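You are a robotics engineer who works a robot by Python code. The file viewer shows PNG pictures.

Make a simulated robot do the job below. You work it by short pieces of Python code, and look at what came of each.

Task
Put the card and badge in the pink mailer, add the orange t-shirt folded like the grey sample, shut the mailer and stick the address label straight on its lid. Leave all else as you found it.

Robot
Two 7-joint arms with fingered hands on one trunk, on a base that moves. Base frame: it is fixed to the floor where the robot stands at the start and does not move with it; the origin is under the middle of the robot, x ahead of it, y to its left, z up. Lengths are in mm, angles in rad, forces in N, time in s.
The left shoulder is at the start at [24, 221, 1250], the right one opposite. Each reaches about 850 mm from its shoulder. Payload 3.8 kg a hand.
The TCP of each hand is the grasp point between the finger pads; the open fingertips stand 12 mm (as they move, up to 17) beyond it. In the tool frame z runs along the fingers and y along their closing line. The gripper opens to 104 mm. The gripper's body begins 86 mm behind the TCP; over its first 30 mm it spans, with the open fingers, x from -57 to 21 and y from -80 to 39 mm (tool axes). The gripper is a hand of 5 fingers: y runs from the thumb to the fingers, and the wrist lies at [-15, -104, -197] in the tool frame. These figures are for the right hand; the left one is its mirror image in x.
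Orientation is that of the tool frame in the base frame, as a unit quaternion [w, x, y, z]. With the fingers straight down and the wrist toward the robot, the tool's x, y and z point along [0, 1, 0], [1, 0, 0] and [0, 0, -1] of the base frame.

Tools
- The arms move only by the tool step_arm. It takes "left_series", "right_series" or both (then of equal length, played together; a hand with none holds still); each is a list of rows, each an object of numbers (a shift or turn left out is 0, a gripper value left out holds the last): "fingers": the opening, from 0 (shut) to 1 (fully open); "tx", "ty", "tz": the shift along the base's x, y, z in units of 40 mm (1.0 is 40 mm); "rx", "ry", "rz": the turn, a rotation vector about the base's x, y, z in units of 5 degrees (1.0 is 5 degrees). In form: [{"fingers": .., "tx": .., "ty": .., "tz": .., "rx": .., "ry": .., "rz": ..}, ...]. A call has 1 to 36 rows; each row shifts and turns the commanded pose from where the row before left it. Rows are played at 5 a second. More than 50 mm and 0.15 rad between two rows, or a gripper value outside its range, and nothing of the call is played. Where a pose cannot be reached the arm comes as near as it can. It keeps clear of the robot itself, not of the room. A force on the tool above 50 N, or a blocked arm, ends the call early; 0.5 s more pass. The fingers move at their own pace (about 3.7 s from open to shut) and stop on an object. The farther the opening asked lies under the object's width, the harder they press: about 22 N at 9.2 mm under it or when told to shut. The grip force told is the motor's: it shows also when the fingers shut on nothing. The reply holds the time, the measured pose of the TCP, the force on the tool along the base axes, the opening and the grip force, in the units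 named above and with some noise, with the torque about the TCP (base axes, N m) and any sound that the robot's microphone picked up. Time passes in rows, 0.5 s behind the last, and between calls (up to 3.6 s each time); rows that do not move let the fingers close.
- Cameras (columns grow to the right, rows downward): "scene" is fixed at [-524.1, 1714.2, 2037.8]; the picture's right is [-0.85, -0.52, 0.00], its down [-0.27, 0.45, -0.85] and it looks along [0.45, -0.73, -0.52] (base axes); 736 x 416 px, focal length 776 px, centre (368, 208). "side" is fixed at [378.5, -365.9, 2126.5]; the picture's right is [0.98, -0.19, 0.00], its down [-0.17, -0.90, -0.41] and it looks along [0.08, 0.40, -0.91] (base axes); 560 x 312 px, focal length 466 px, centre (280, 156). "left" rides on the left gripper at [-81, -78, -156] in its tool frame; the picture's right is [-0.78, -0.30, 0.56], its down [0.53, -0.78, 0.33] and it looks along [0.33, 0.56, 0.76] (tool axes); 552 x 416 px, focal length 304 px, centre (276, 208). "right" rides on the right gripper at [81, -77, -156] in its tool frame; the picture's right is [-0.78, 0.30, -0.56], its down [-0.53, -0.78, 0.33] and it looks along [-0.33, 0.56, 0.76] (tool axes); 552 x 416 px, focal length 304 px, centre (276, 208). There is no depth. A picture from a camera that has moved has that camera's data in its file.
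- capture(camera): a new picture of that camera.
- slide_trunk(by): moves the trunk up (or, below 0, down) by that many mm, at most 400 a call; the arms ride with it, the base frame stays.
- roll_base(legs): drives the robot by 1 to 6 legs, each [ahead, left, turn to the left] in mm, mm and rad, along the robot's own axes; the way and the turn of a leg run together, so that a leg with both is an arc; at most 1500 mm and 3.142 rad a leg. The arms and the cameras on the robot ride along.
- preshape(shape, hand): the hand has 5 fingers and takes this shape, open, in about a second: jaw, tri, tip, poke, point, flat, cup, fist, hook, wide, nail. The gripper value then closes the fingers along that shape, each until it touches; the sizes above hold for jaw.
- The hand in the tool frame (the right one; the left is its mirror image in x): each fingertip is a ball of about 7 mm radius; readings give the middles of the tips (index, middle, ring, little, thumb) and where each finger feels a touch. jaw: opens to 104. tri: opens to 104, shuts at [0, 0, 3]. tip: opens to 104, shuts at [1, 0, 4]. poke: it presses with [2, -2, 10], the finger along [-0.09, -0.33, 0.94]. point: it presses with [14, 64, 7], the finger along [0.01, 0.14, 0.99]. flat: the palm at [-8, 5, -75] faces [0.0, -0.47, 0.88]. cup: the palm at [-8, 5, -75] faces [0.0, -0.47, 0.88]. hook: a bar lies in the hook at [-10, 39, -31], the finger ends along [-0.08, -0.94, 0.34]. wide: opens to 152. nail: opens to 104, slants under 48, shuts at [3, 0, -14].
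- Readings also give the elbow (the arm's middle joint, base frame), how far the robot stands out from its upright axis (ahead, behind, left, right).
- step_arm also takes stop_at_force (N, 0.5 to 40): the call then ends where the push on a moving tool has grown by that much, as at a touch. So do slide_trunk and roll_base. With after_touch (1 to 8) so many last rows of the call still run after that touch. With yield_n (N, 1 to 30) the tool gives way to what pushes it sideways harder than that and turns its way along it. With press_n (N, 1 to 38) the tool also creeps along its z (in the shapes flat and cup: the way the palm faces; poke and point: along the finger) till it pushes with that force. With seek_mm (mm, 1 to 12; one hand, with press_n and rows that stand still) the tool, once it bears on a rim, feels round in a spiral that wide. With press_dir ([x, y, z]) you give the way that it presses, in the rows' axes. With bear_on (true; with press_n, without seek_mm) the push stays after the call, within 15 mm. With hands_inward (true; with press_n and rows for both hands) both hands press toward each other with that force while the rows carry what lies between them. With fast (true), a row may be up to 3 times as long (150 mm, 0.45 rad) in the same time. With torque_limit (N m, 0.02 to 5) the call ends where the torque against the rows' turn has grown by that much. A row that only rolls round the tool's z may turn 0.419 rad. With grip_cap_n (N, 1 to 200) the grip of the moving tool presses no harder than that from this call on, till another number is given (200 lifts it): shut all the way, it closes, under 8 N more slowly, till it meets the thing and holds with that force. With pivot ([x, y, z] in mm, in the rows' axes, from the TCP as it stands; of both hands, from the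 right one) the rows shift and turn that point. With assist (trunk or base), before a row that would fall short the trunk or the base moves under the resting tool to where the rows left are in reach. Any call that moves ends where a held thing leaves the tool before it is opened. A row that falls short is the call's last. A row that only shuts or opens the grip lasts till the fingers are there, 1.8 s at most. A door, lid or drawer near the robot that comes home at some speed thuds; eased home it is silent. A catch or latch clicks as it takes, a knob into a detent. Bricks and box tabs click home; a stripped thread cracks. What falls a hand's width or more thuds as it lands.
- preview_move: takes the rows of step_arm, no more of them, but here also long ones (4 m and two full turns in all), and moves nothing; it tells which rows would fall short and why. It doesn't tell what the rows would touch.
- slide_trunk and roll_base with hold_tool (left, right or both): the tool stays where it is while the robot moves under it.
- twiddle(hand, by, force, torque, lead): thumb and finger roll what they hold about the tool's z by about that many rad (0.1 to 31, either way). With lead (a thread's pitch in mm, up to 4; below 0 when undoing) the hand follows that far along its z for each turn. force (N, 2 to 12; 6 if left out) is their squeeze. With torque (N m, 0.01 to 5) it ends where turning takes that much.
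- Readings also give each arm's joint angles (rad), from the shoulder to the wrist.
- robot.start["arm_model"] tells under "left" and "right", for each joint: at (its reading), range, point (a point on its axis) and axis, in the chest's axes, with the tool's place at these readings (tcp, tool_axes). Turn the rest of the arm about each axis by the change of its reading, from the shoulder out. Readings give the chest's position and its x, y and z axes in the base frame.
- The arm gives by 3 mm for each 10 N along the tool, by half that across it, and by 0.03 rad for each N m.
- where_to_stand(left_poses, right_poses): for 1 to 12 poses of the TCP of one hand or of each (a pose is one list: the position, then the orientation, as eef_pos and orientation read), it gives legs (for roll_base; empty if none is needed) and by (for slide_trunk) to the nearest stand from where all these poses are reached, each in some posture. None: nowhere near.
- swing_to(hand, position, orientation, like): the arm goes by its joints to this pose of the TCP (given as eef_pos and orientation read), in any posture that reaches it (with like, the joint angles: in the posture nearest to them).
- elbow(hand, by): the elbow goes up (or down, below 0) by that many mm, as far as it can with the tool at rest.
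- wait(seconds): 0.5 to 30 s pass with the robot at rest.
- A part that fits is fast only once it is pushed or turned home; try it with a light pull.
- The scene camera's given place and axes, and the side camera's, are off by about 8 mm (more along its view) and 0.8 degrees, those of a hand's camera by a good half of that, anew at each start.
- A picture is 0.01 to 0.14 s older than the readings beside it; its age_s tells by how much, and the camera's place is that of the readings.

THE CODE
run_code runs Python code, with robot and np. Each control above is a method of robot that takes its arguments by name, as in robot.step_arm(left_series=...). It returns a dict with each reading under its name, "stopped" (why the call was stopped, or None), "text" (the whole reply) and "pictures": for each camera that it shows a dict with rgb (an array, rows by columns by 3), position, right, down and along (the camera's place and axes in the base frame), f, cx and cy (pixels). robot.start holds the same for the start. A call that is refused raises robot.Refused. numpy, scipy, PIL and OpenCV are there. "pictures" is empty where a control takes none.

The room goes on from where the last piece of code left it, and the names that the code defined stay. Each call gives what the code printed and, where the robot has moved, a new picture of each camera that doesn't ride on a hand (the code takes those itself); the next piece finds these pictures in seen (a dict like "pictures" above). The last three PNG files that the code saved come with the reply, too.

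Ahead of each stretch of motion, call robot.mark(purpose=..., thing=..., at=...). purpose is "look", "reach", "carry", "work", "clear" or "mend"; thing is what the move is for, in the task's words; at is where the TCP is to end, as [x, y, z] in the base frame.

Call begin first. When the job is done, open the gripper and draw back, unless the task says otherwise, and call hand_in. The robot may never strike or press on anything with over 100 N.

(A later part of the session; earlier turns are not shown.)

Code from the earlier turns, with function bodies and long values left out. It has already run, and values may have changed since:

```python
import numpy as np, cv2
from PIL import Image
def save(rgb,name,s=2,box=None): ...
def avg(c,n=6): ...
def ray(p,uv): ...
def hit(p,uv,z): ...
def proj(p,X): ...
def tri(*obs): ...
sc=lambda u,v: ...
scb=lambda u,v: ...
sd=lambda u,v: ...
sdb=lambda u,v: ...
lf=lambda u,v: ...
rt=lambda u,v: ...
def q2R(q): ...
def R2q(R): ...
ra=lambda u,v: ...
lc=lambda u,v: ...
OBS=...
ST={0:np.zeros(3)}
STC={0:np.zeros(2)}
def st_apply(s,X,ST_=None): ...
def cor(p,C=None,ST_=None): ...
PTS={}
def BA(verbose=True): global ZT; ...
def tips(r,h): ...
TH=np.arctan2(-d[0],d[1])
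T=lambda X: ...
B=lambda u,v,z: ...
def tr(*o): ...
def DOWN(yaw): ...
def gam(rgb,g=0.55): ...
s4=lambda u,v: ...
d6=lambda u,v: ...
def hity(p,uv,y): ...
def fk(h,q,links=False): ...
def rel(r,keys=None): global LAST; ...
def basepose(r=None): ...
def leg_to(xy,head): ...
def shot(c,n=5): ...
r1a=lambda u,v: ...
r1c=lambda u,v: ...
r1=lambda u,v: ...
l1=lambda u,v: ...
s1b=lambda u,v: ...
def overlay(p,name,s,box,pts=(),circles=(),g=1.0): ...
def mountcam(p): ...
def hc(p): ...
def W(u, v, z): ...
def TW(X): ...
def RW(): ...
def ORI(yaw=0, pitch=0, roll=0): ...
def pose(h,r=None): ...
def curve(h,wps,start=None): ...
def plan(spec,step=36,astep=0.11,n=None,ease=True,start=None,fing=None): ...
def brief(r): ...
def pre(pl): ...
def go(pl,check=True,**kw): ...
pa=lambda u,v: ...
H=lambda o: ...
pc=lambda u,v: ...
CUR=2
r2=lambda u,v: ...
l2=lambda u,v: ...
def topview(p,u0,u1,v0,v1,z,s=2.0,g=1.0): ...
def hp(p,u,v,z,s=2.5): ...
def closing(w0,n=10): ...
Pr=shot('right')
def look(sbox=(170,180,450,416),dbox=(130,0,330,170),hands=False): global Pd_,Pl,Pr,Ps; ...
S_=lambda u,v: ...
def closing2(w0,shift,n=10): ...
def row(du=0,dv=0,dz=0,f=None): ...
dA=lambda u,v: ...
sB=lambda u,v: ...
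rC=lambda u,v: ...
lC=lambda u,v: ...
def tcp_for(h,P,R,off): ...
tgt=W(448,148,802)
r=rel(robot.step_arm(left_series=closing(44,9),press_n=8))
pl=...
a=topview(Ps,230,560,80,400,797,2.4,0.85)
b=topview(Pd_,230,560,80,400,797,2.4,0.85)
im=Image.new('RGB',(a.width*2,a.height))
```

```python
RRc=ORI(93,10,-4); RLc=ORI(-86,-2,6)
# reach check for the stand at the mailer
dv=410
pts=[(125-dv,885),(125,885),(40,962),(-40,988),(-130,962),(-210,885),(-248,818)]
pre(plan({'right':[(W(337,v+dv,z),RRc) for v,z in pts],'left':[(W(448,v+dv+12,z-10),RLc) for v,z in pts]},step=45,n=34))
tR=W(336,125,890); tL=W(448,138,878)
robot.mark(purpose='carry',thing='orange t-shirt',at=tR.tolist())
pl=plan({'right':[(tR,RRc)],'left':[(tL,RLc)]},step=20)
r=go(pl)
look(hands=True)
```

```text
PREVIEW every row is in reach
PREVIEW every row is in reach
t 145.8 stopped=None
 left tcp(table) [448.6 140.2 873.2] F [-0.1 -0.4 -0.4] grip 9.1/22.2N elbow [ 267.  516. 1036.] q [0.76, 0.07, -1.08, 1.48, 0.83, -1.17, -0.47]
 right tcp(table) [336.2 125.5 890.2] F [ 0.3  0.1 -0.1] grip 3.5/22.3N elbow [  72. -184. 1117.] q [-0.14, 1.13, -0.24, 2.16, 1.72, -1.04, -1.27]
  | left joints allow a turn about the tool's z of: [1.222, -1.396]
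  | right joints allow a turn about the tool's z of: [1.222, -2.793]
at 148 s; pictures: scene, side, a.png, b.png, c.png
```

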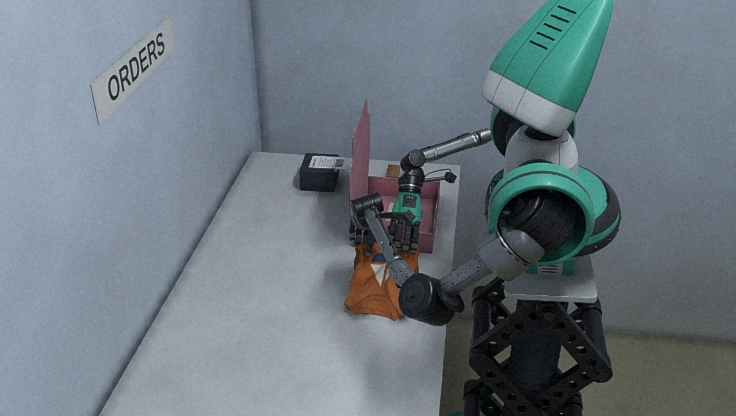

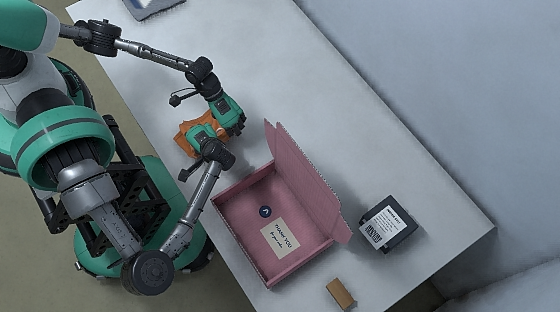

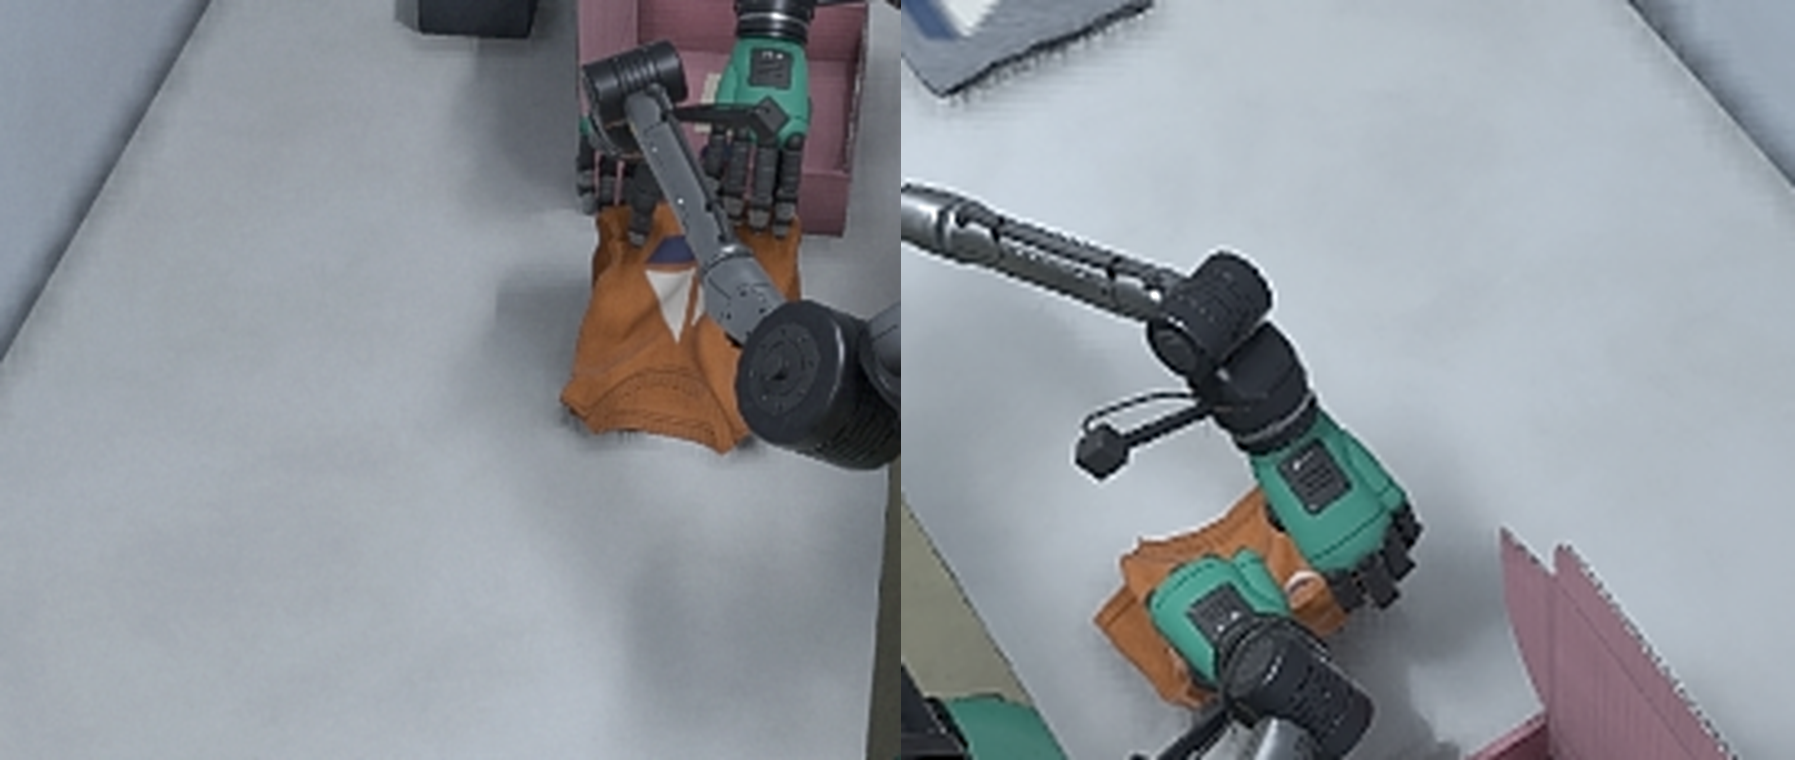

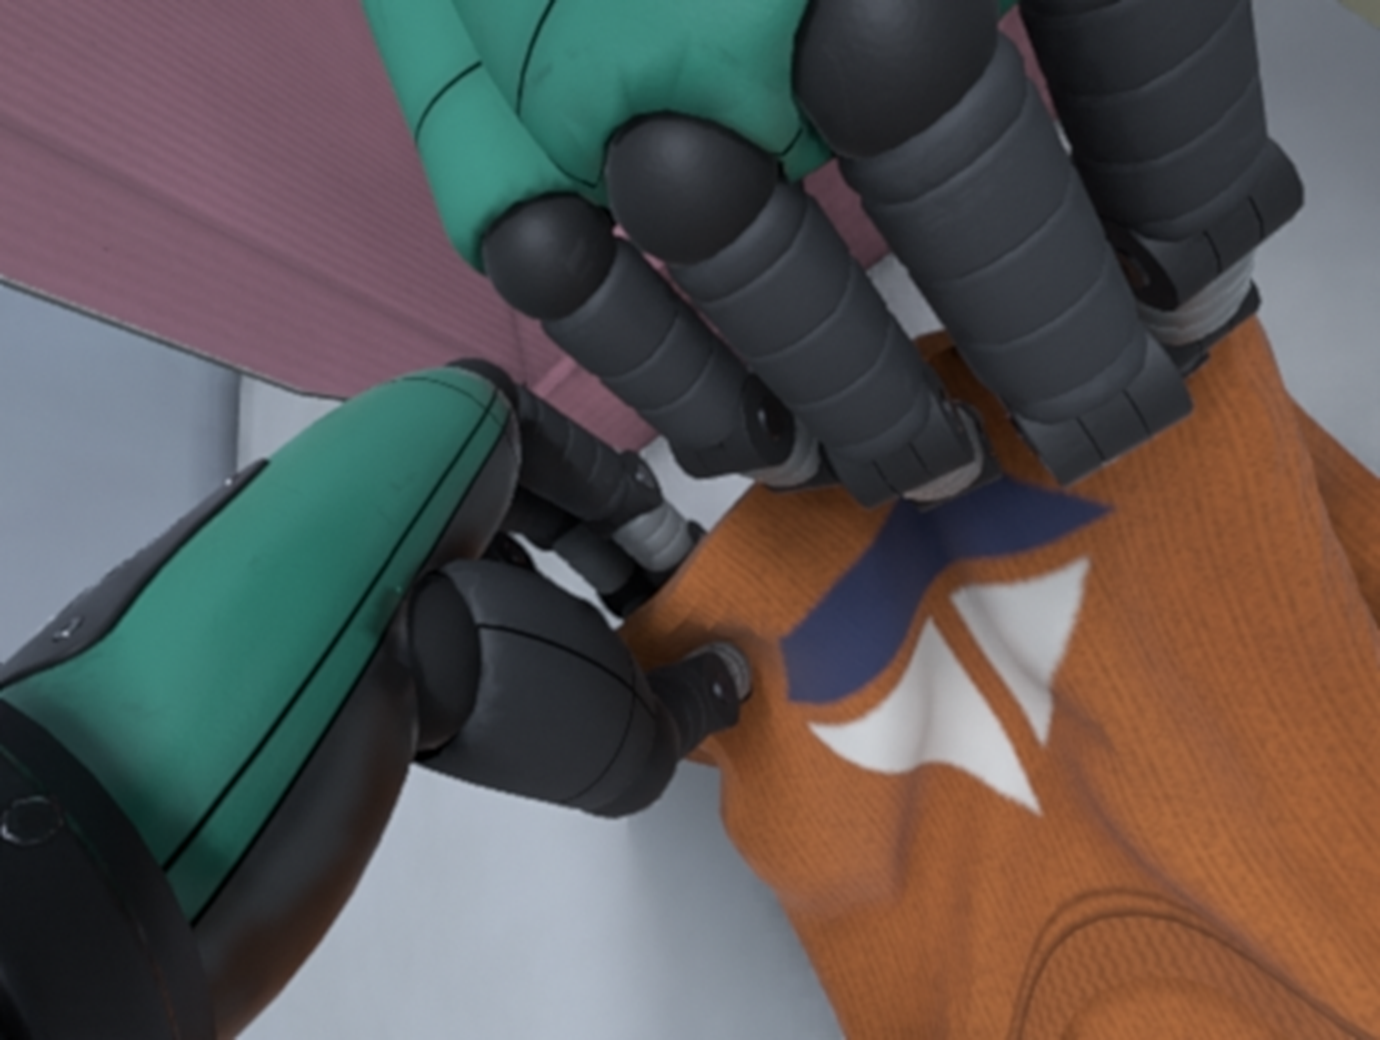

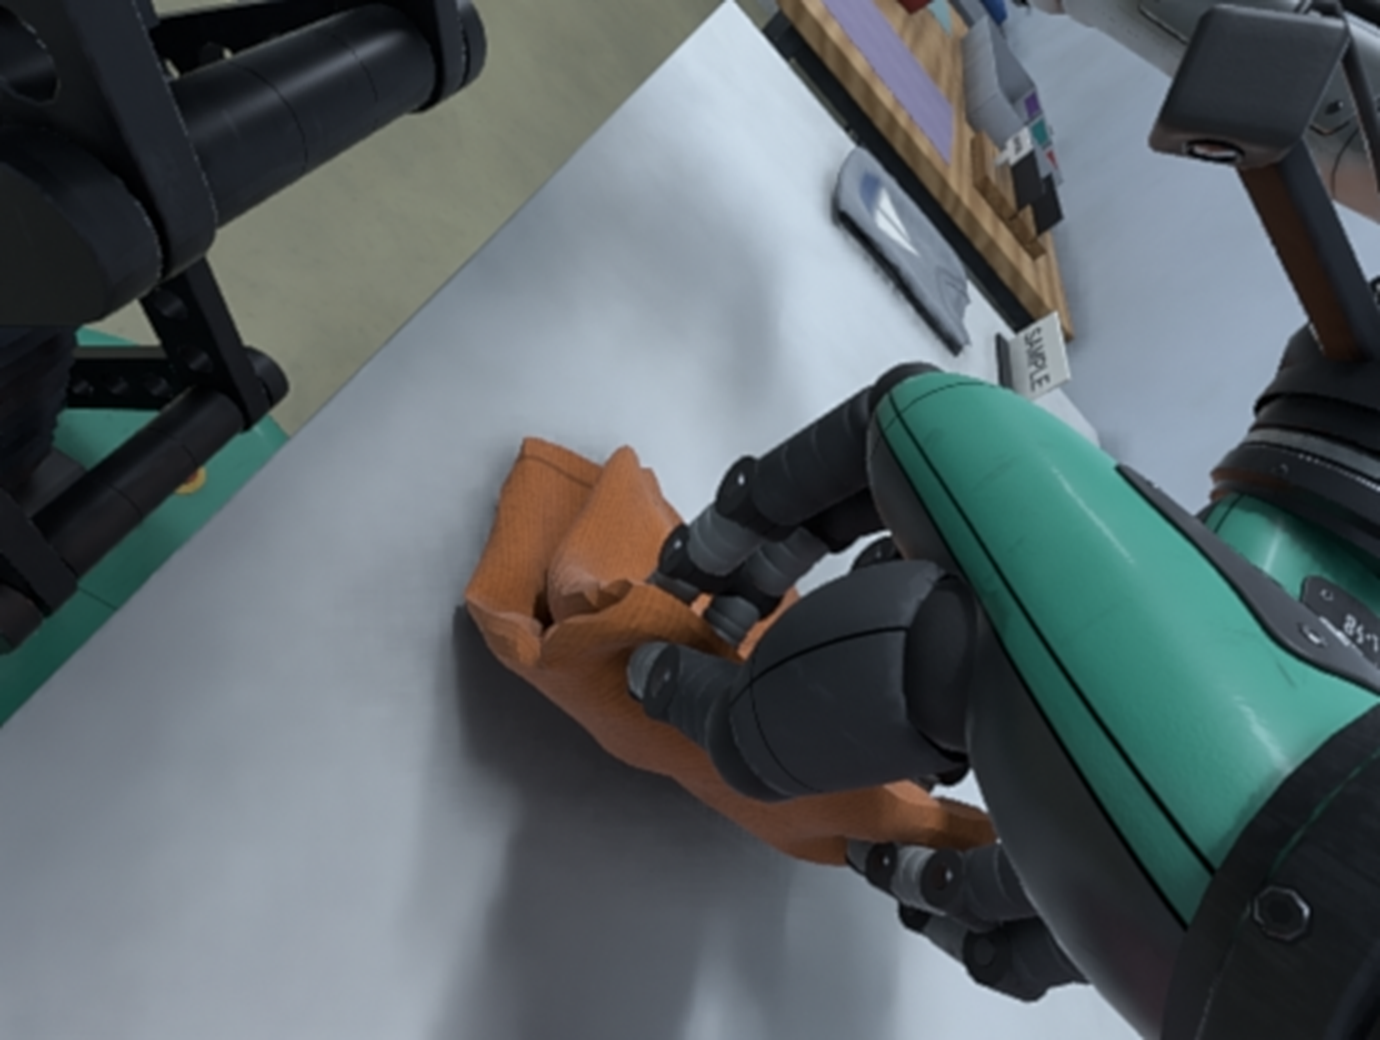

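```python
leg=leg_to(W(36,-120,0)[:2],TH-ST[CUR][2]); print(leg)
robot.mark(purpose='carry',thing='orange t-shirt',at=pose('right')[0].tolist())
r=rel(robot.roll_base(legs=[leg],hold_tool='both')); brief(r)
print(basepose(),TW(np.r_[basepose()[0],0]))
look(hands=True)
```

```text
[-2.9947723896726584, -419.7233624705271, -0.0023146865564689367]
t 156.8 stopped=None
 left tcp(table) [447.9 141.6 872.8] F [-0.7 -0.4 -0.5] grip 9.1/21.9N elbow [ 132.  358. 1121.] q [0.37, 1.11, -0.57, 1.8, 1.62, -1.12, -1.22]
 right tcp(table) [336.3 127.2 889.7] F [ 0.3  0.1 -0.1] grip 3.1/21.3N elbow [ 203. -299.  994.] q [0.5, -0.05, -1.06, 1.62, 0.72, -1.11, -0.53]
(array([ 80.3, -94.8]), 0.413) [  37.9 -119.8    0. ]
at 157 s; pictures: scene, side, a.png, b.png, c.png
```

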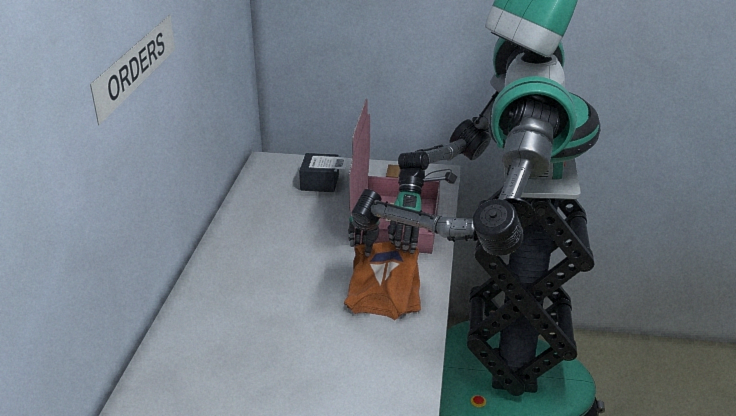

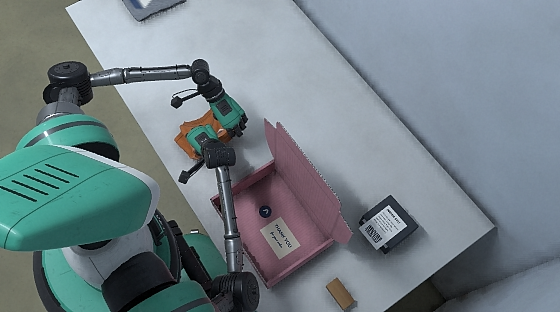

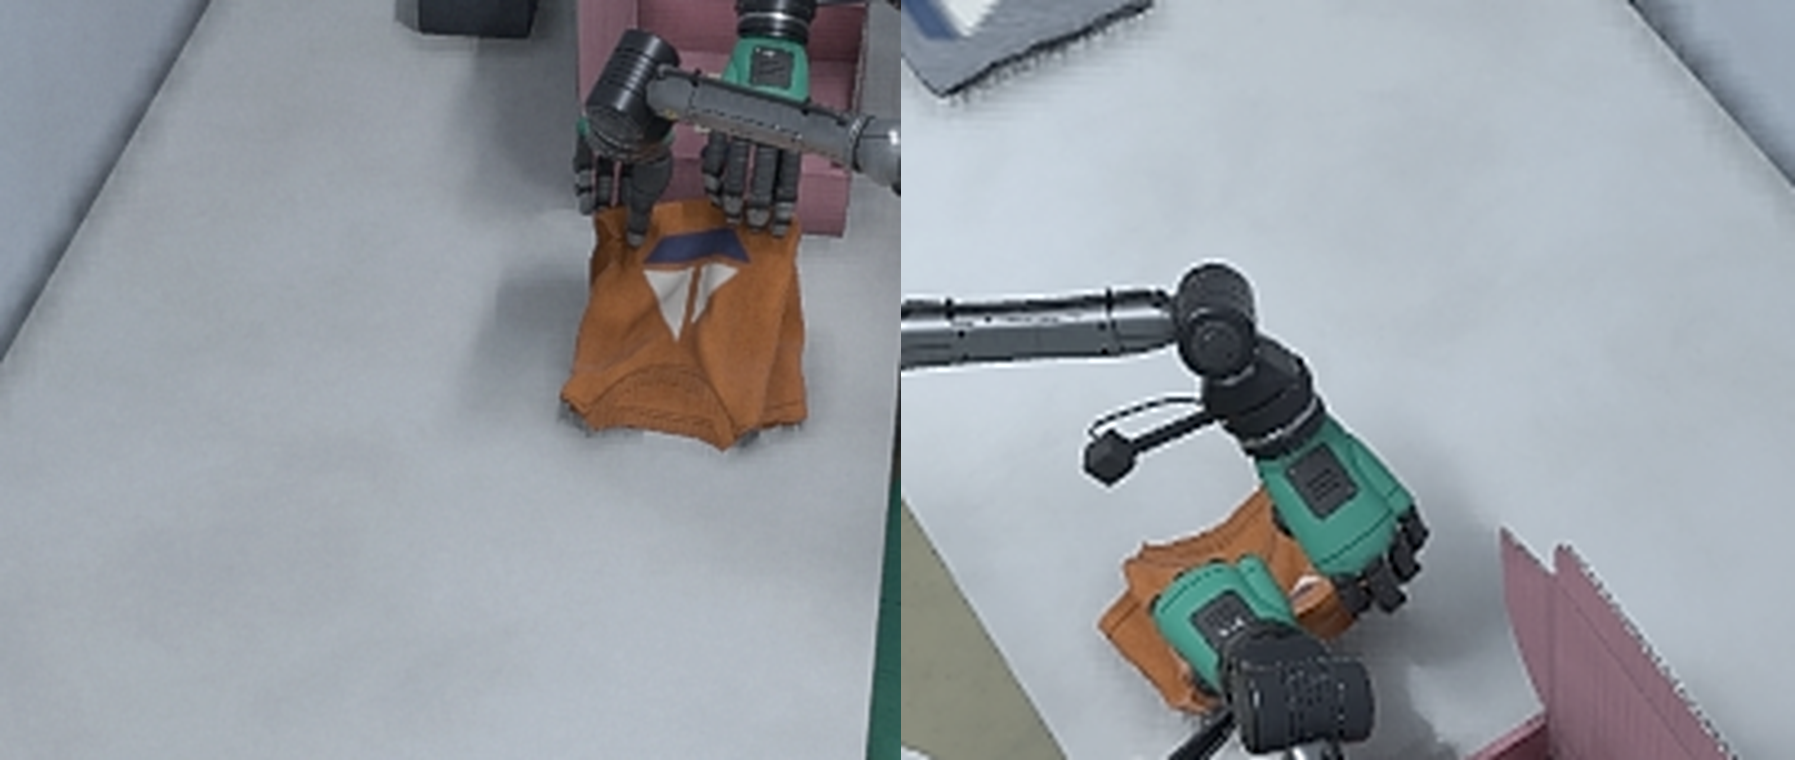

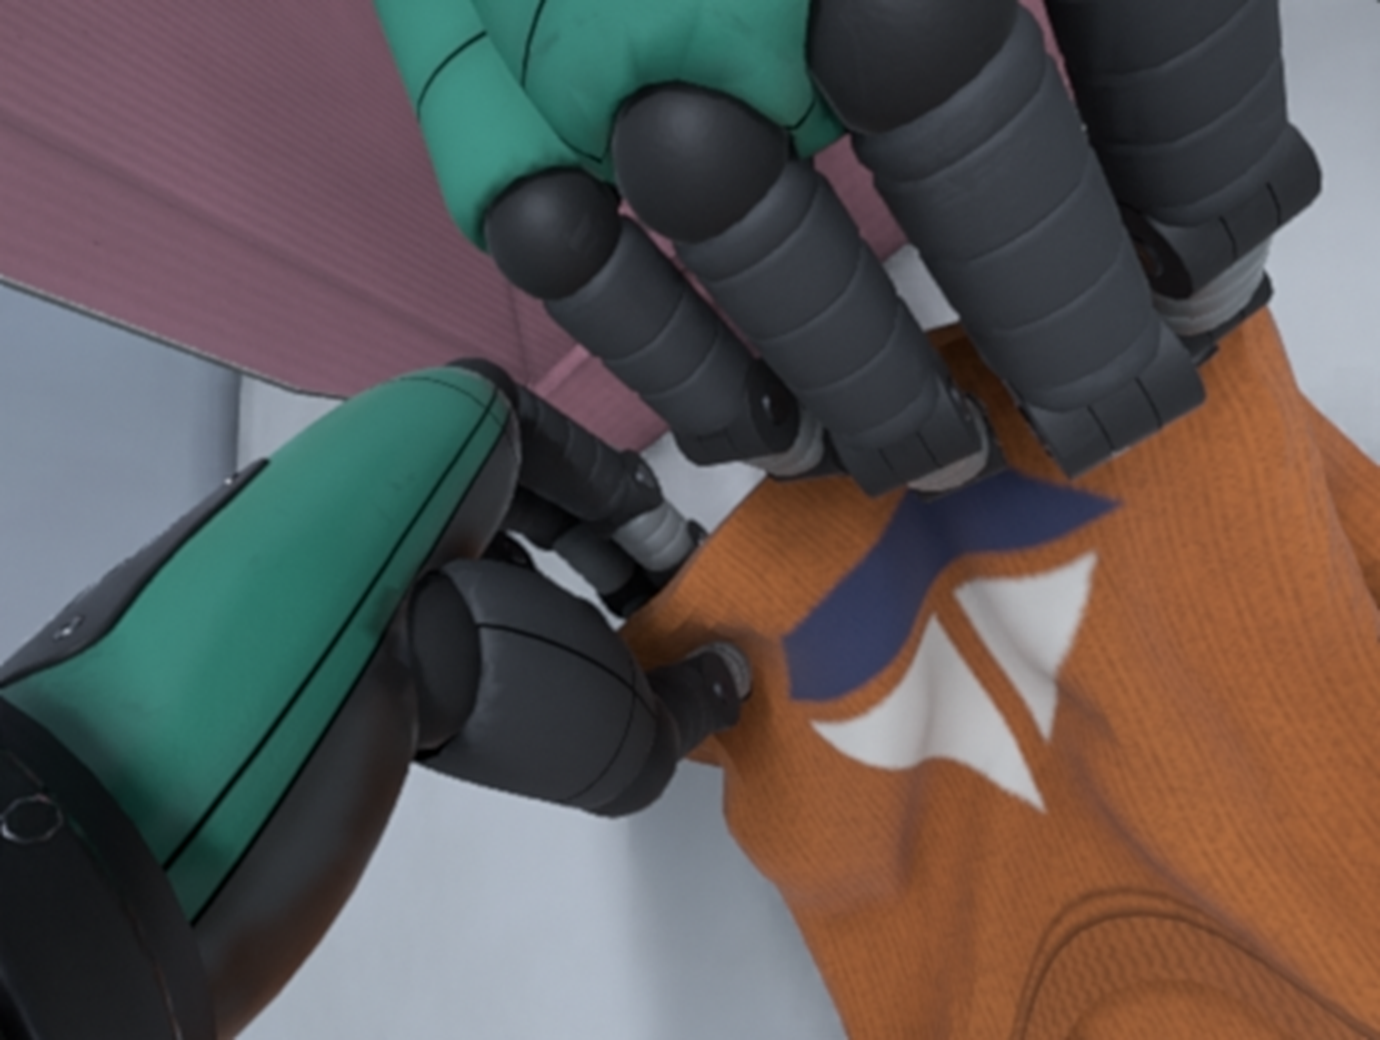

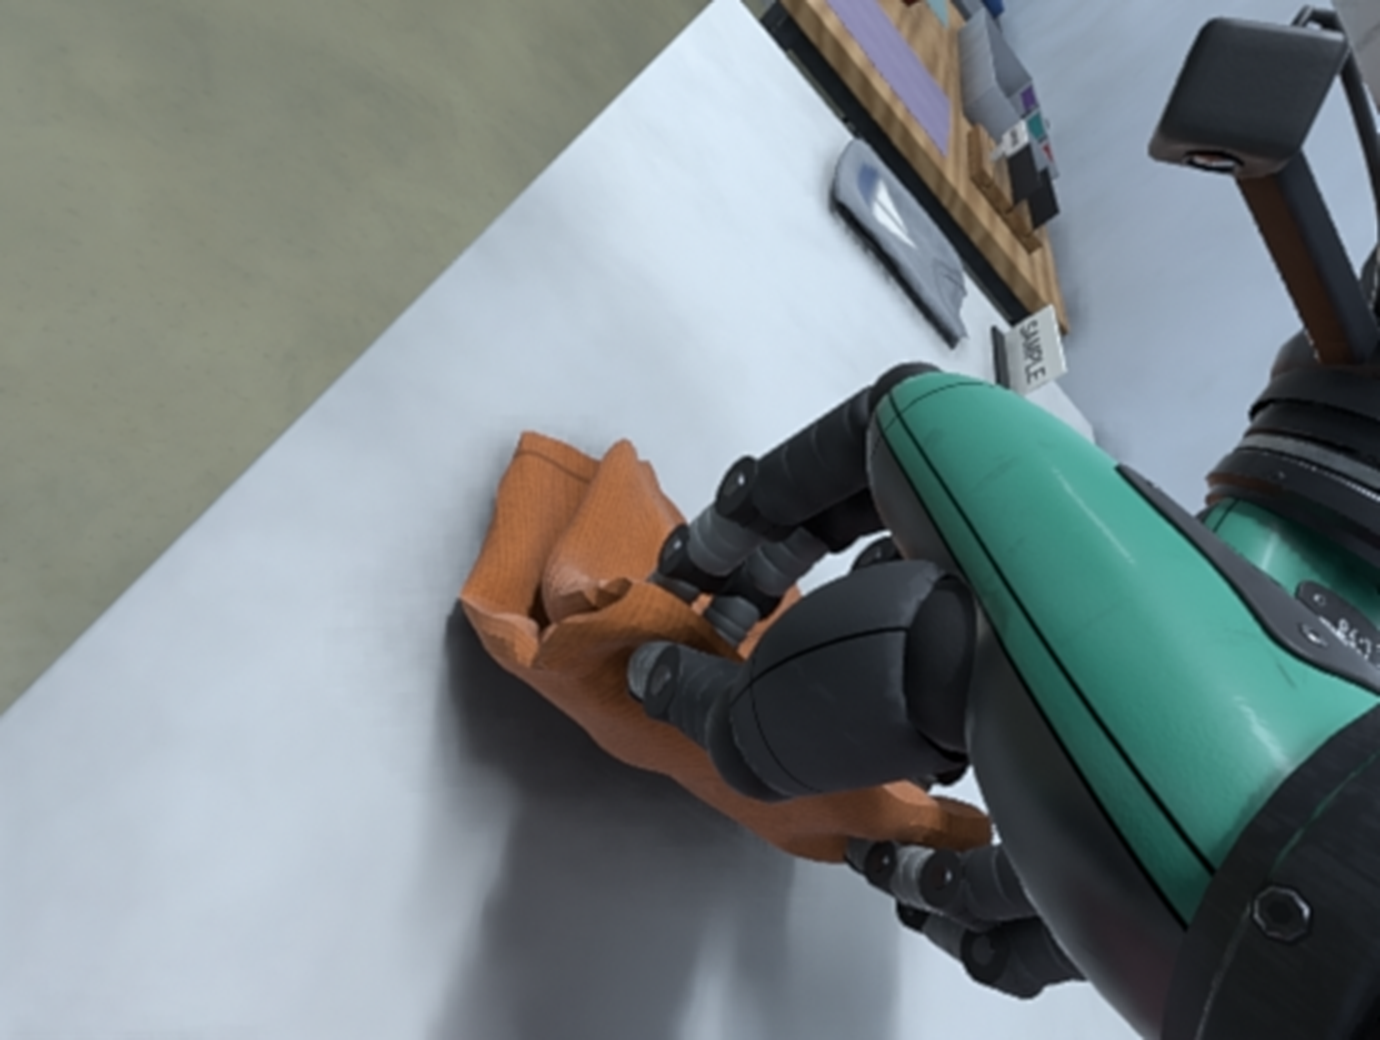

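```python
for n in PTS: print(n,T(PTS[n]).round(1),[(p['cam'],p.get('st')) for p,uv in OBS[n]])
print(ST,STC)
```

```text
hemN [400.5 114.4 781.1] [('scene', 0), ('side', 0), ('left', 0), ('left', 1)]
hemF [731.5 113.6 781.6] [('scene', 0), ('side', 0), ('left', 0), ('left', 1)]
pitN [398.8 376.  781.1] [('scene', 0), ('side', 0), ('left', 0), ('left', 1), ('right', 2)]
pitF [733.8 376.8 780.9] [('scene', 0), ('side', 0), ('left', 0), ('left', 1), ('right', 2)]
slvNl [363.  361.9 781.6] [('scene', 0), ('side', 0), ('left', 1)]
slvNt [308.2 454.2 781.7] [('scene', 0), ('side', 0)]
slvFl [772.3 361.  781.5] [('scene', 0), ('side', 0), ('left', 0), ('left', 1), ('right', 2)]
slvFt [827.8 453.6 781.3] [('scene', 0), ('side', 0), ('left', 1)]
tFR [ 941.6 -538.3  778.8] [('scene', 0), ('side', 0), ('right', 1)]
tNR [ 226.8 -536.9  779.3] [('scene', 0), ('right', 0)]
badge [ 636.4 -473.8  780.7] [('side', 0), ('right', 0), ('right', 1)]
c1 [ 475.7 -377.6  801.6] [('side', 0), ('right', 0), ('right', 1)]
c2 [ 402.  -383.   802.6] [('side', 0), ('right', 0), ('right', 1)]
c3 [ 482.7 -482.   804.7] [('side', 0), ('right', 0), ('right', 1), ('scene', 1)]
bNL [283.3 -12.6 845.3] [('scene', 0), ('side', 0)]
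bNR [ 283.2 -314.4  839.8] [('scene', 0), ('side', 0)]
bFL [509.3 -11.5 844.1] [('scene', 0), ('side', 0), ('left', 0)]
bFLb [509.  -12.1 779.4] [('scene', 0), ('left', 0)]
lNR [ 585.  -400.2  851.9] [('side', 0), ('right', 0), ('right', 1)]
lNL [ 581.4 -323.6  854.9] [('scene', 0), ('side', 0), ('right', 1)]
lFL [ 695.9 -318.5  854. ] [('scene', 0), ('side', 0), ('right', 1)]
lFR [ 698.8 -395.5  854.6] [('scene', 0), ('side', 0), ('right', 0), ('right', 1)]
hull1 [600.6 359.6 781.6] [('scene', 0), ('side', 0), ('left', 0), ('left', 1), ('right', 2)]
hull2 [621.9 383.  781.2] [('scene', 0), ('side', 0), ('left', 0), ('left', 1), ('right', 2)]
hull3 [535.6 359.4 781.7] [('scene', 0), ('side', 0), ('left', 0), ('left', 1), ('right', 2)]
pFR [ 725.1 -414.6  852.1] [('scene', 0), ('side', 0), ('right', 0), ('right', 1)]
pFL [ 720.5 -297.2  853.1] [('scene', 0), ('side', 0), ('right', 1)]
c4 [ 409.  -487.5  803.7] [('right', 1), ('right', 0), ('scene', 1)]
pNRb [ 620.3 -419.3  779.4] [('right', 1), ('right', 0)]
wRt [ 507.8 -350.5 1034.7] [('right', 1), ('side', 0), ('scene', 0)]
tNL [226.3 955.  779.4] [('left', 2), ('side', 0)]
mast [571.5 460.8 781.5] [('right', 2), ('left', 1), ('scene', 0), ('side', 1)]
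{0: array([0., 0., 0.]), 1: array([ 2. , -2.2, -0. ]), 2: array([2.5, 0.4, 0. ])} {0: array([0., 0.]), 1: array([ 68.5, -85.7]), 2: array([-88.3, 289.5])}
at 157 s; pictures: none, as the robot has not moved
```

```python
old=CUR; c_new=basepose()[0]; X,_=st_apply(old,np.r_[c_new,0]); CUR=3; STC[3]=c_new; ST[3]=np.r_[X[:2]-c_new,ST[old][2]]
Pl=shot('left'); Pr=shot('right')
overlay(Pl,'a.png',7,(170,110,300,200),pts=[(proj(cor(Pl),PTS[n]),'yellow') for n in('bFL','bFLb')],g=0.8)
overlay(Pr,'b.png',7,(250,0,440,150),pts=[(proj(cor(Pr),PTS[n]),'red') for n in('tNL',)],g=1)
print(proj(cor(Pr),PTS['tNL']),proj(cor(Pl),PTS['bFL']),proj(cor(Pl),PTS['bFLb']))
```

```text
[287.4   0.9] [210.5 153.3] [253.3 173.4]
at 157 s; pictures: a.png, b.png
```

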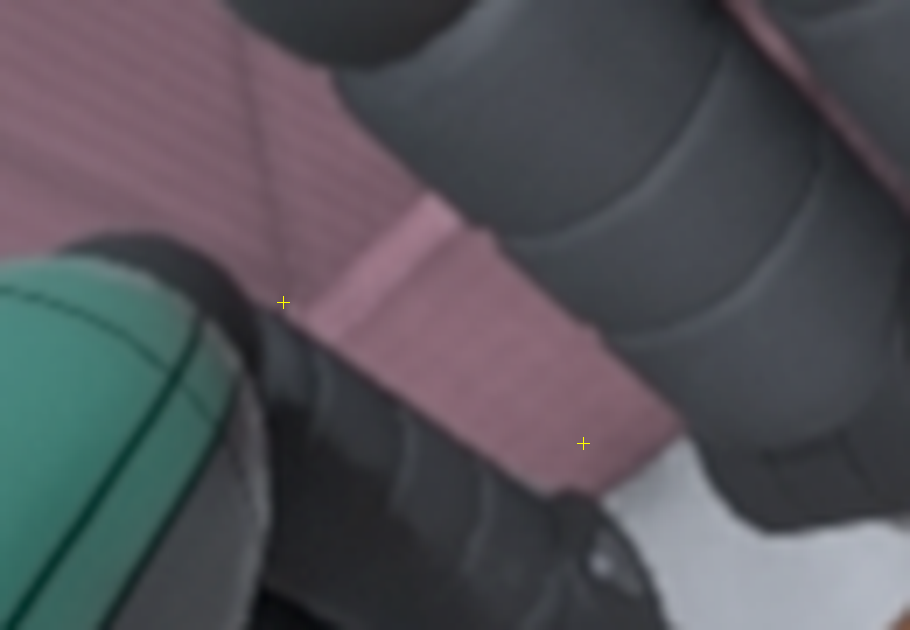

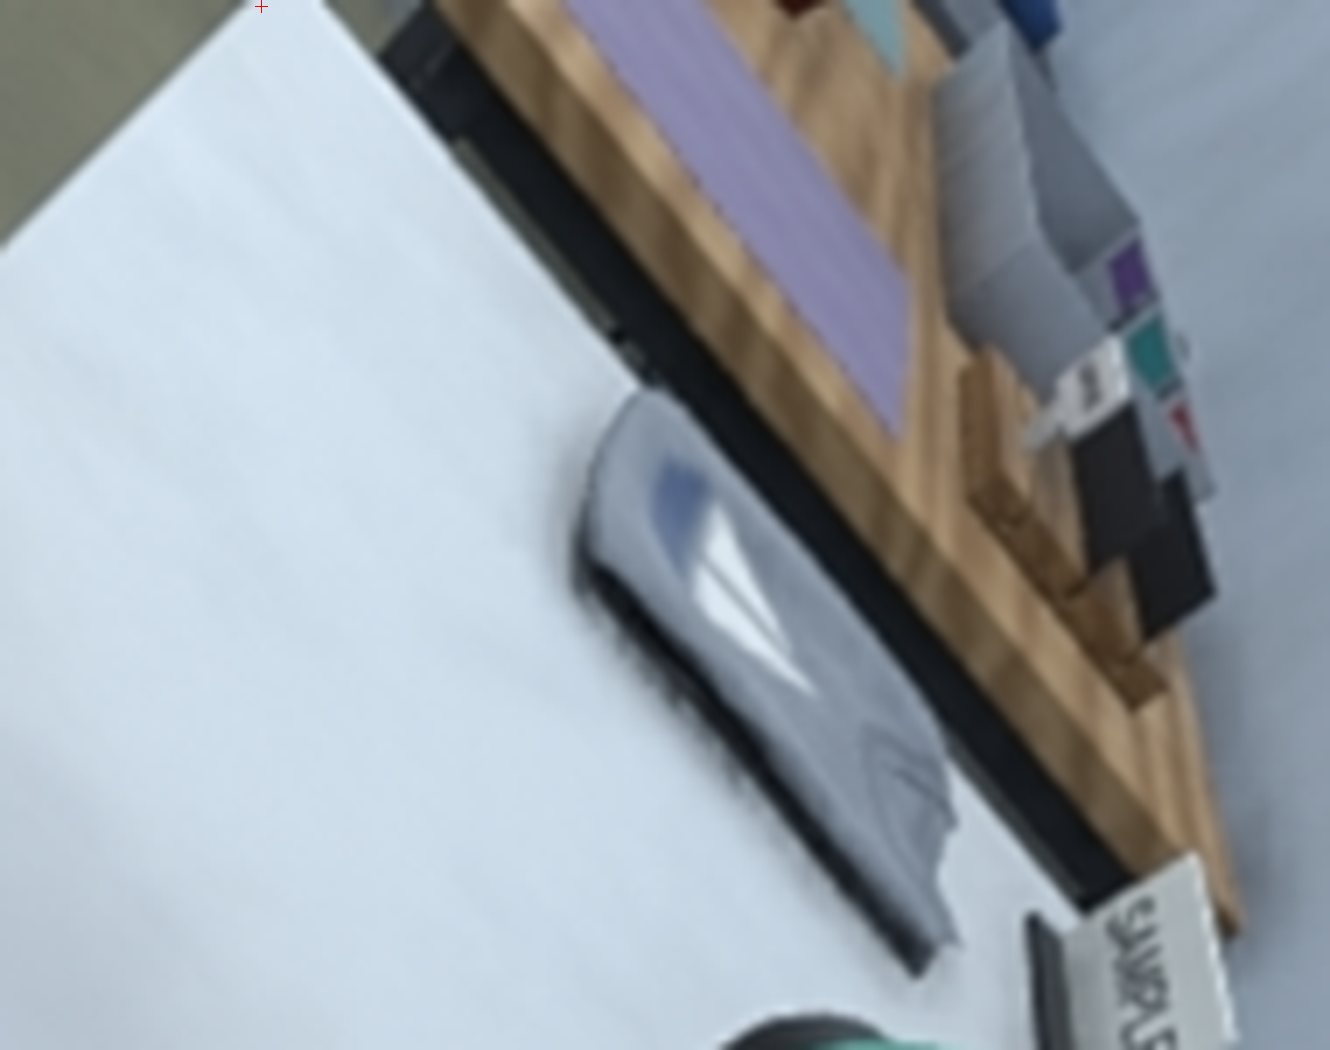

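```python
def z7(x,y): return (170+x/7,110+y/7)
for x,y in [(245,35),(265,160),(283,280)]: print('hinge',TW(hit(hc(Pl),z7(x,y),847)),T(hit(cor(Pl),z7(x,y),845)))
for x,y in [(605,497),(680,435)]: print('bottom',TW(hit(hc(Pl),z7(x,y),781.5)),T(hit(cor(Pl),z7(x,y),779.4)))
for x,y in [(335,340),(465,232),(302,312),(432,192)]: print('top',TW(hit(hc(Pl),z7(x,y),847)),T(hit(cor(Pl),z7(x,y),845)))
# table near edge from right cam
for x,y in [(0,715),(360,345),(712,0)]: print('edge',hp(Pr,x,y,778),T(hit(cor(Pr),(x/2.5,y/2.5),779.4)))
print(TW(hc(Pl)['position']))
```

```text
hinge [506.4 -69.7 847. ] [504.6 -64.8 845. ]
hinge [508.  -42.7 847. ] [506.1 -38.  845. ]
hinge [509.7 -18.8 847. ] [507.7 -14.3 845. ]
bottom [509.1  -3.1 781.5] [507.9   0.2 779.4]
bottom [491.5  -3.8 781.5] [490.3  -0.4 779.4]
top [502.5  -1.2 847. ] [500.5   3.1 845. ]
top [475.4   0.  847. ] [473.7   4.4 845. ]
top [507.5 -10.5 847. ] [505.4  -6.1 845. ]
top [479.  -10.8 847. ] [477.2  -6.3 845. ]
edge [222.8  76.3 778. ] [223.2  77.7 779.4]
edge [219.5 246.1 778. ] [220.5 247.5 779.4]
edge [217.1 930.3 778. ] [220.5 942.2 779.4]
[ 348.4  206.3 1025.4]
at 157 s; pictures: none, as the robot has not moved
```

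```python
ST[3][:2]+=B(1,-10,0)[:2]
print(TW(pose('left')[0]),TW(pose('right')[0]))
pts=[(35,965),(-45,992),(-135,968),(-212,900),(-250,850),(-252,824)]
dl=[(10,-16),(8,-16),(10,-15),(14,-13),(16,-10),(16,-8)]
robot.mark(purpose='carry',thing='orange t-shirt',at=W(335,-252,824).tolist())
pl=plan({'right':[(W(334,v,z),RRc) for v,z in pts],'left':[(W(445,v+d[0],z+d[1]),RLc) for (v,z),d in zip(pts,dl)]},step=24)
print(len(pl['left_series']))
r=go(pl)
look(sbox=(280,90,500,290),dbox=(170,100,400,312),hands=True)
```

```text
[448.9 131.6 872.8] [337.3 117.2 889.7]
22
PREVIEW every row is in reach
t 161.6 stopped=None
 left tcp(table) [ 445.1 -236.7  815.8] F [-0.5 -0.7 -0.1] grip 9.1/22.1N elbow [ 247.  134. 1023.] q [0.68, 0.23, -1.11, 1.51, 0.88, -1.04, -0.55]
 right tcp(table) [ 333.7 -252.7  824. ] F [ 0.5 -0.1  0.5] grip 3.1/21.6N elbow [  77. -573. 1059.] q [-0.03, 0.92, -0.48, 2.05, 1.47, -1.02, -1.25]
  | left joints allow a turn about the tool's z of: [1.396, -1.745]
  | right joints allow a turn about the tool's z of: [1.92, -3.665]
at 162 s; pictures: scene, side, a.png, b.png, c.png
```

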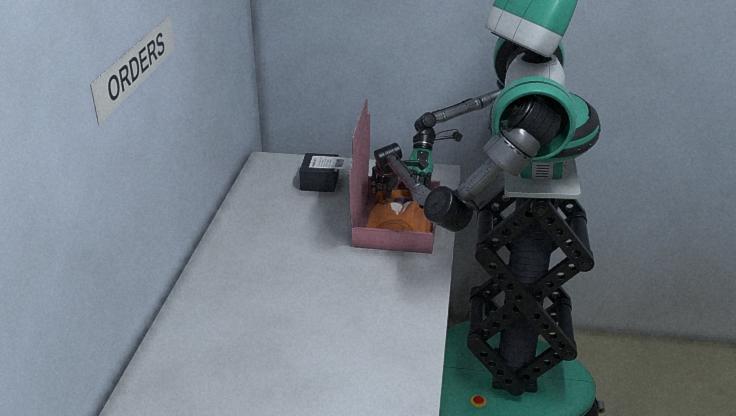

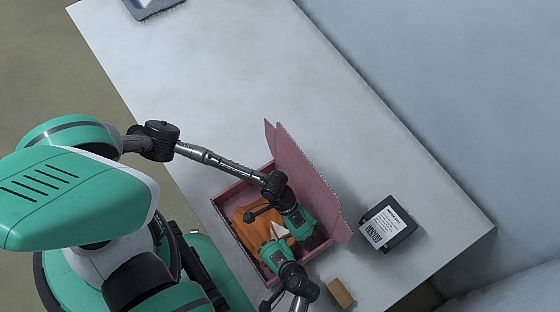

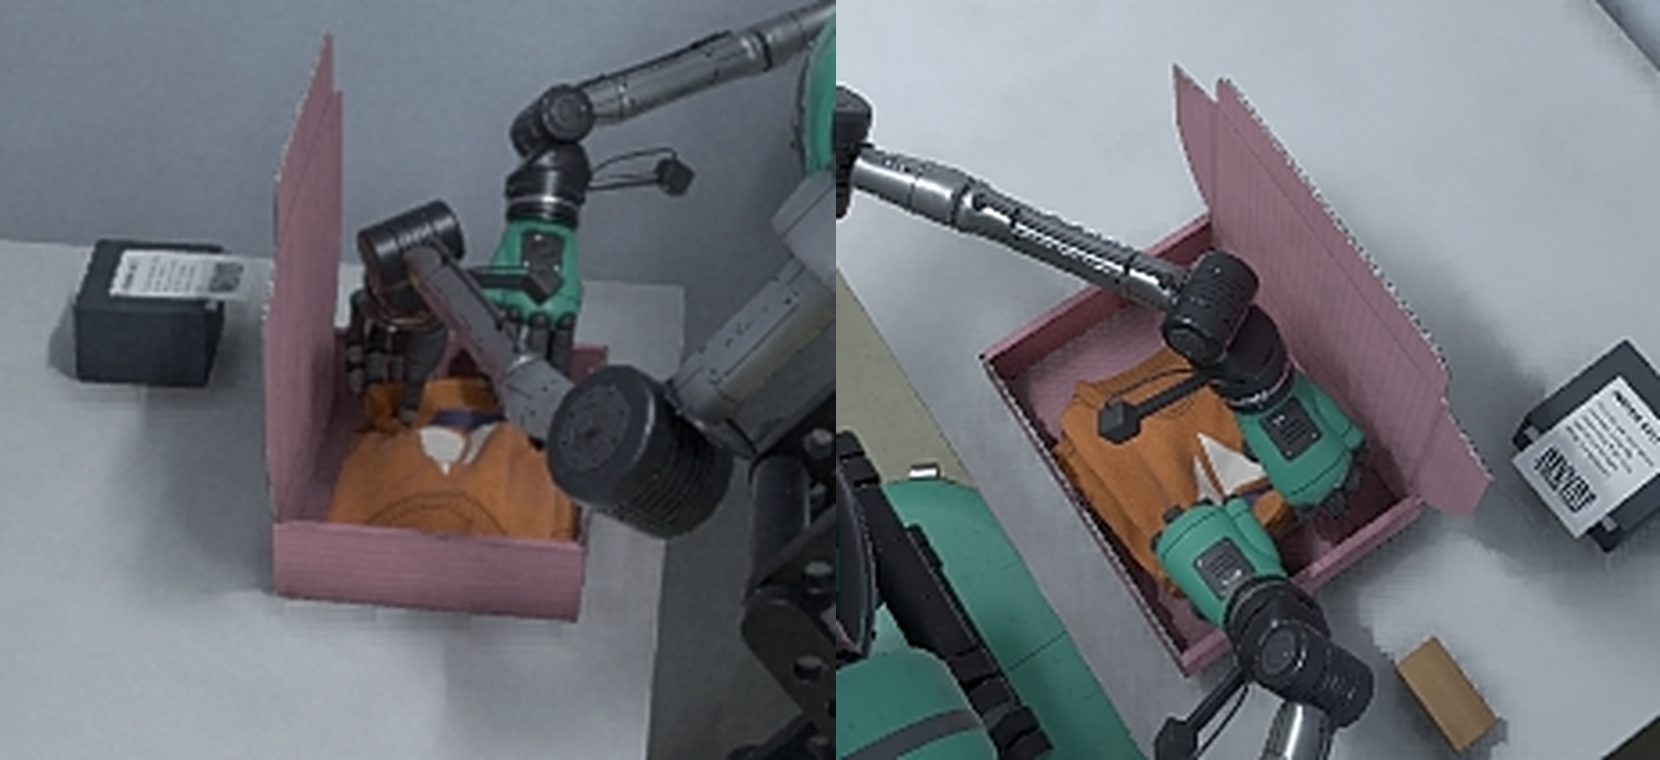

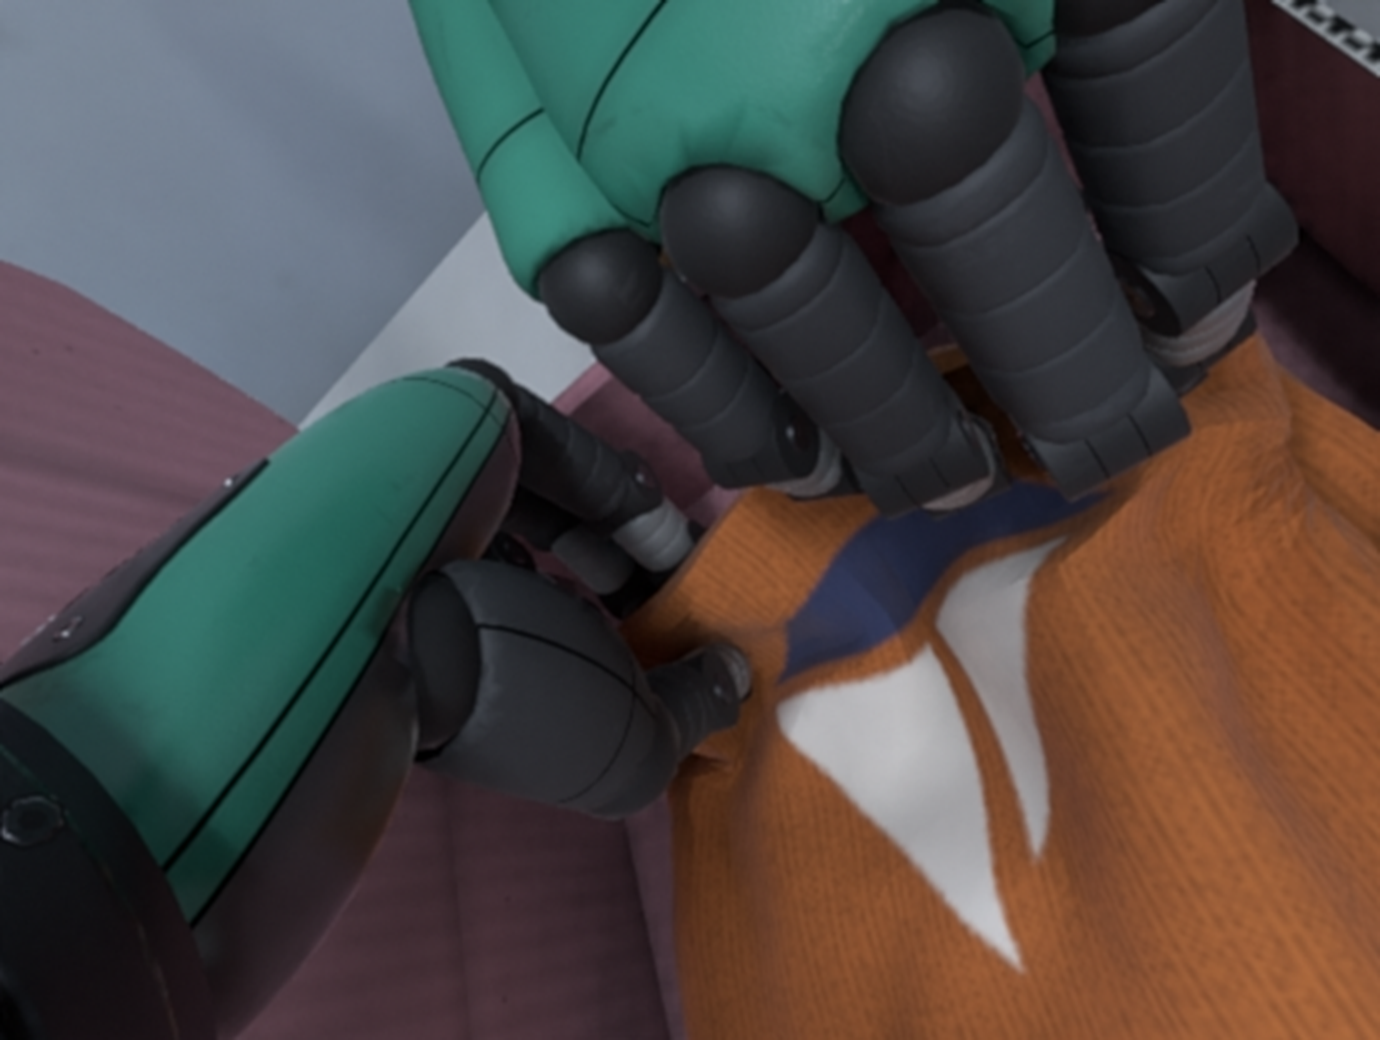

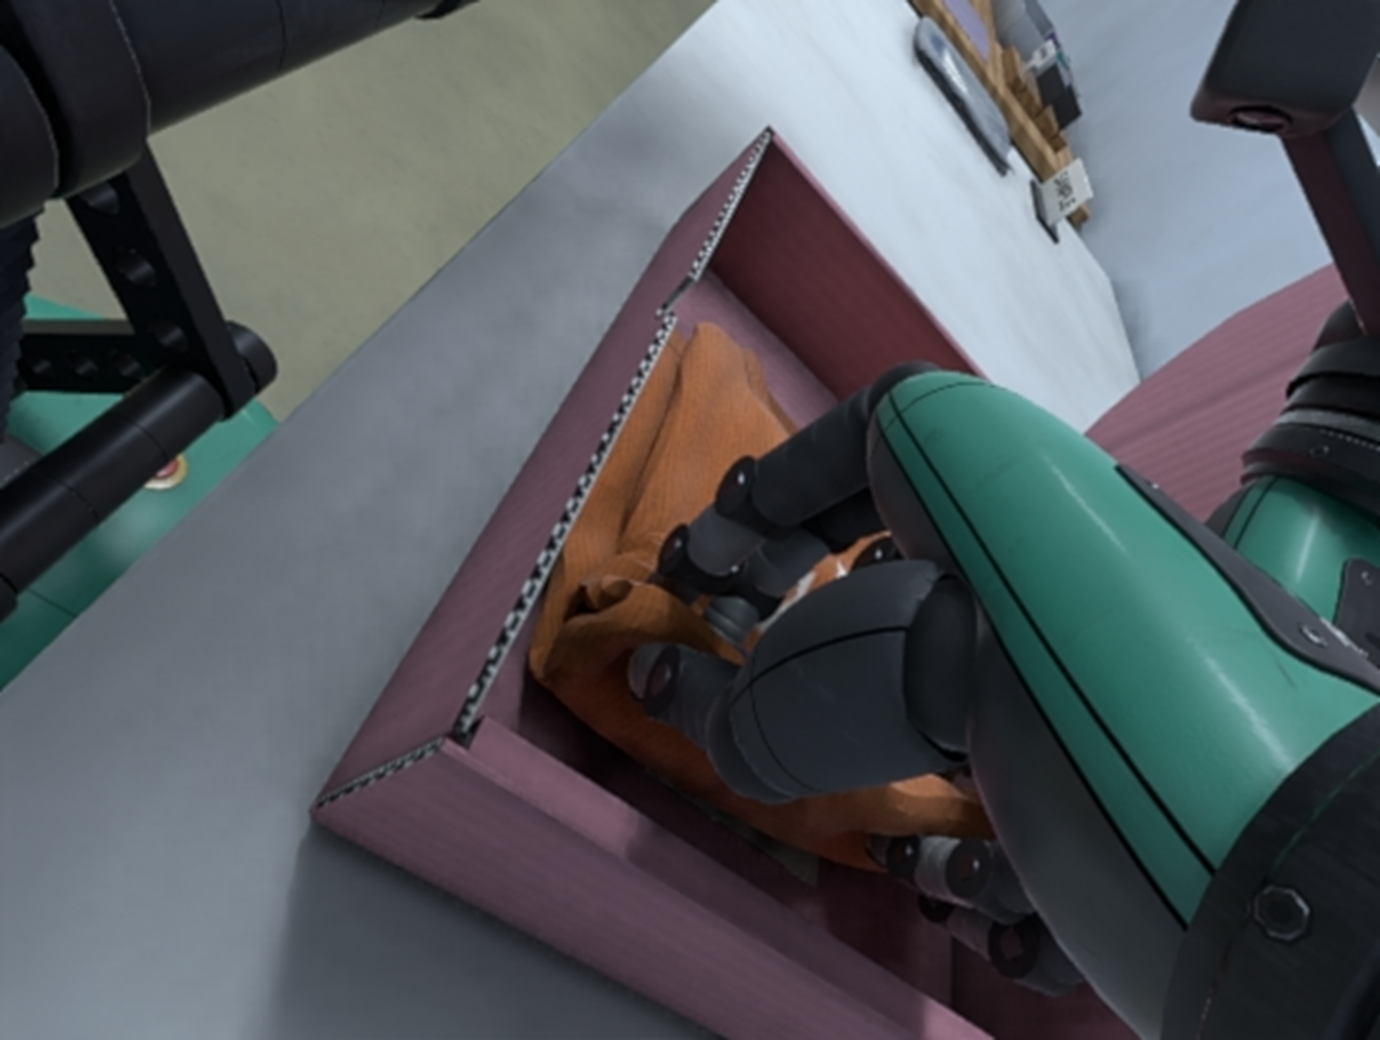

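```python
for n,(x,y,z) in dict(NRtop=(447,737,844),NRbot=(314,812,778),NLtop=(770,127,844),notch1=(697,277,844),notch2=(672,315,844),inNL=(707,268,782),inNRtop=(482,718,844),shN=(700,325,803),hemN=(672,330,790),crN=(535,670,790),card=(812,882,783),backfloor=(950,960,782)).items(): print(n,hp(Pr,x,y,z))
for n,(x,y,z) in dict(far1=(672,850,803),far2=(685,1030,803),floor1=(630,830,785),floor2=(668,1030,785),hinge1=(452,790,848),hinge2=(468,1000,848)).items(): print(n,hp(Pl,x,y,z))
a=topview(Ps,250,540,-340,10,800,2.4,0.75); b=topview(Pd_,250,540,-340,10,800,2.4,0.75)
im=Image.new('RGB',(a.width*2,a.height)); im.paste(a,(0,0)); im.paste(b,(a.width,0)); im.save('a.png')
save(gam(Pr['rgb'],0.6),'b.png',5,(110,30,400,400))
```

```text
NRtop [ 283.9 -311.3  844. ]
NRbot [ 285.4 -310.6  778. ]
NLtop [284.6  -7.2 844. ]
notch1 [ 286.1 -149.1  844. ]
notch2 [ 284.6 -175.   844. ]
inNL [308.2 -19.7 782. ]
inNRtop [ 287.7 -305.6  844. ]
shN [309.2 -98.6 803. ]
hemN [304.  -94.8 790. ]
crN [ 312.6 -259.9  790. ]
card [ 430.2 -262.5  783. ]
backfloor [ 504.6 -257.3  782. ]
far1 [ 480.9 -200.4  803. ]
far2 [ 489.9 -161.6  803. ]
floor1 [ 509.9 -213.5  785. ]
floor2 [ 511.6 -161.5  785. ]
hinge1 [ 508.  -225.8  848. ]
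hinge2 [ 510.  -180.3  848. ]
at 162 s; pictures: a.png, b.png
```

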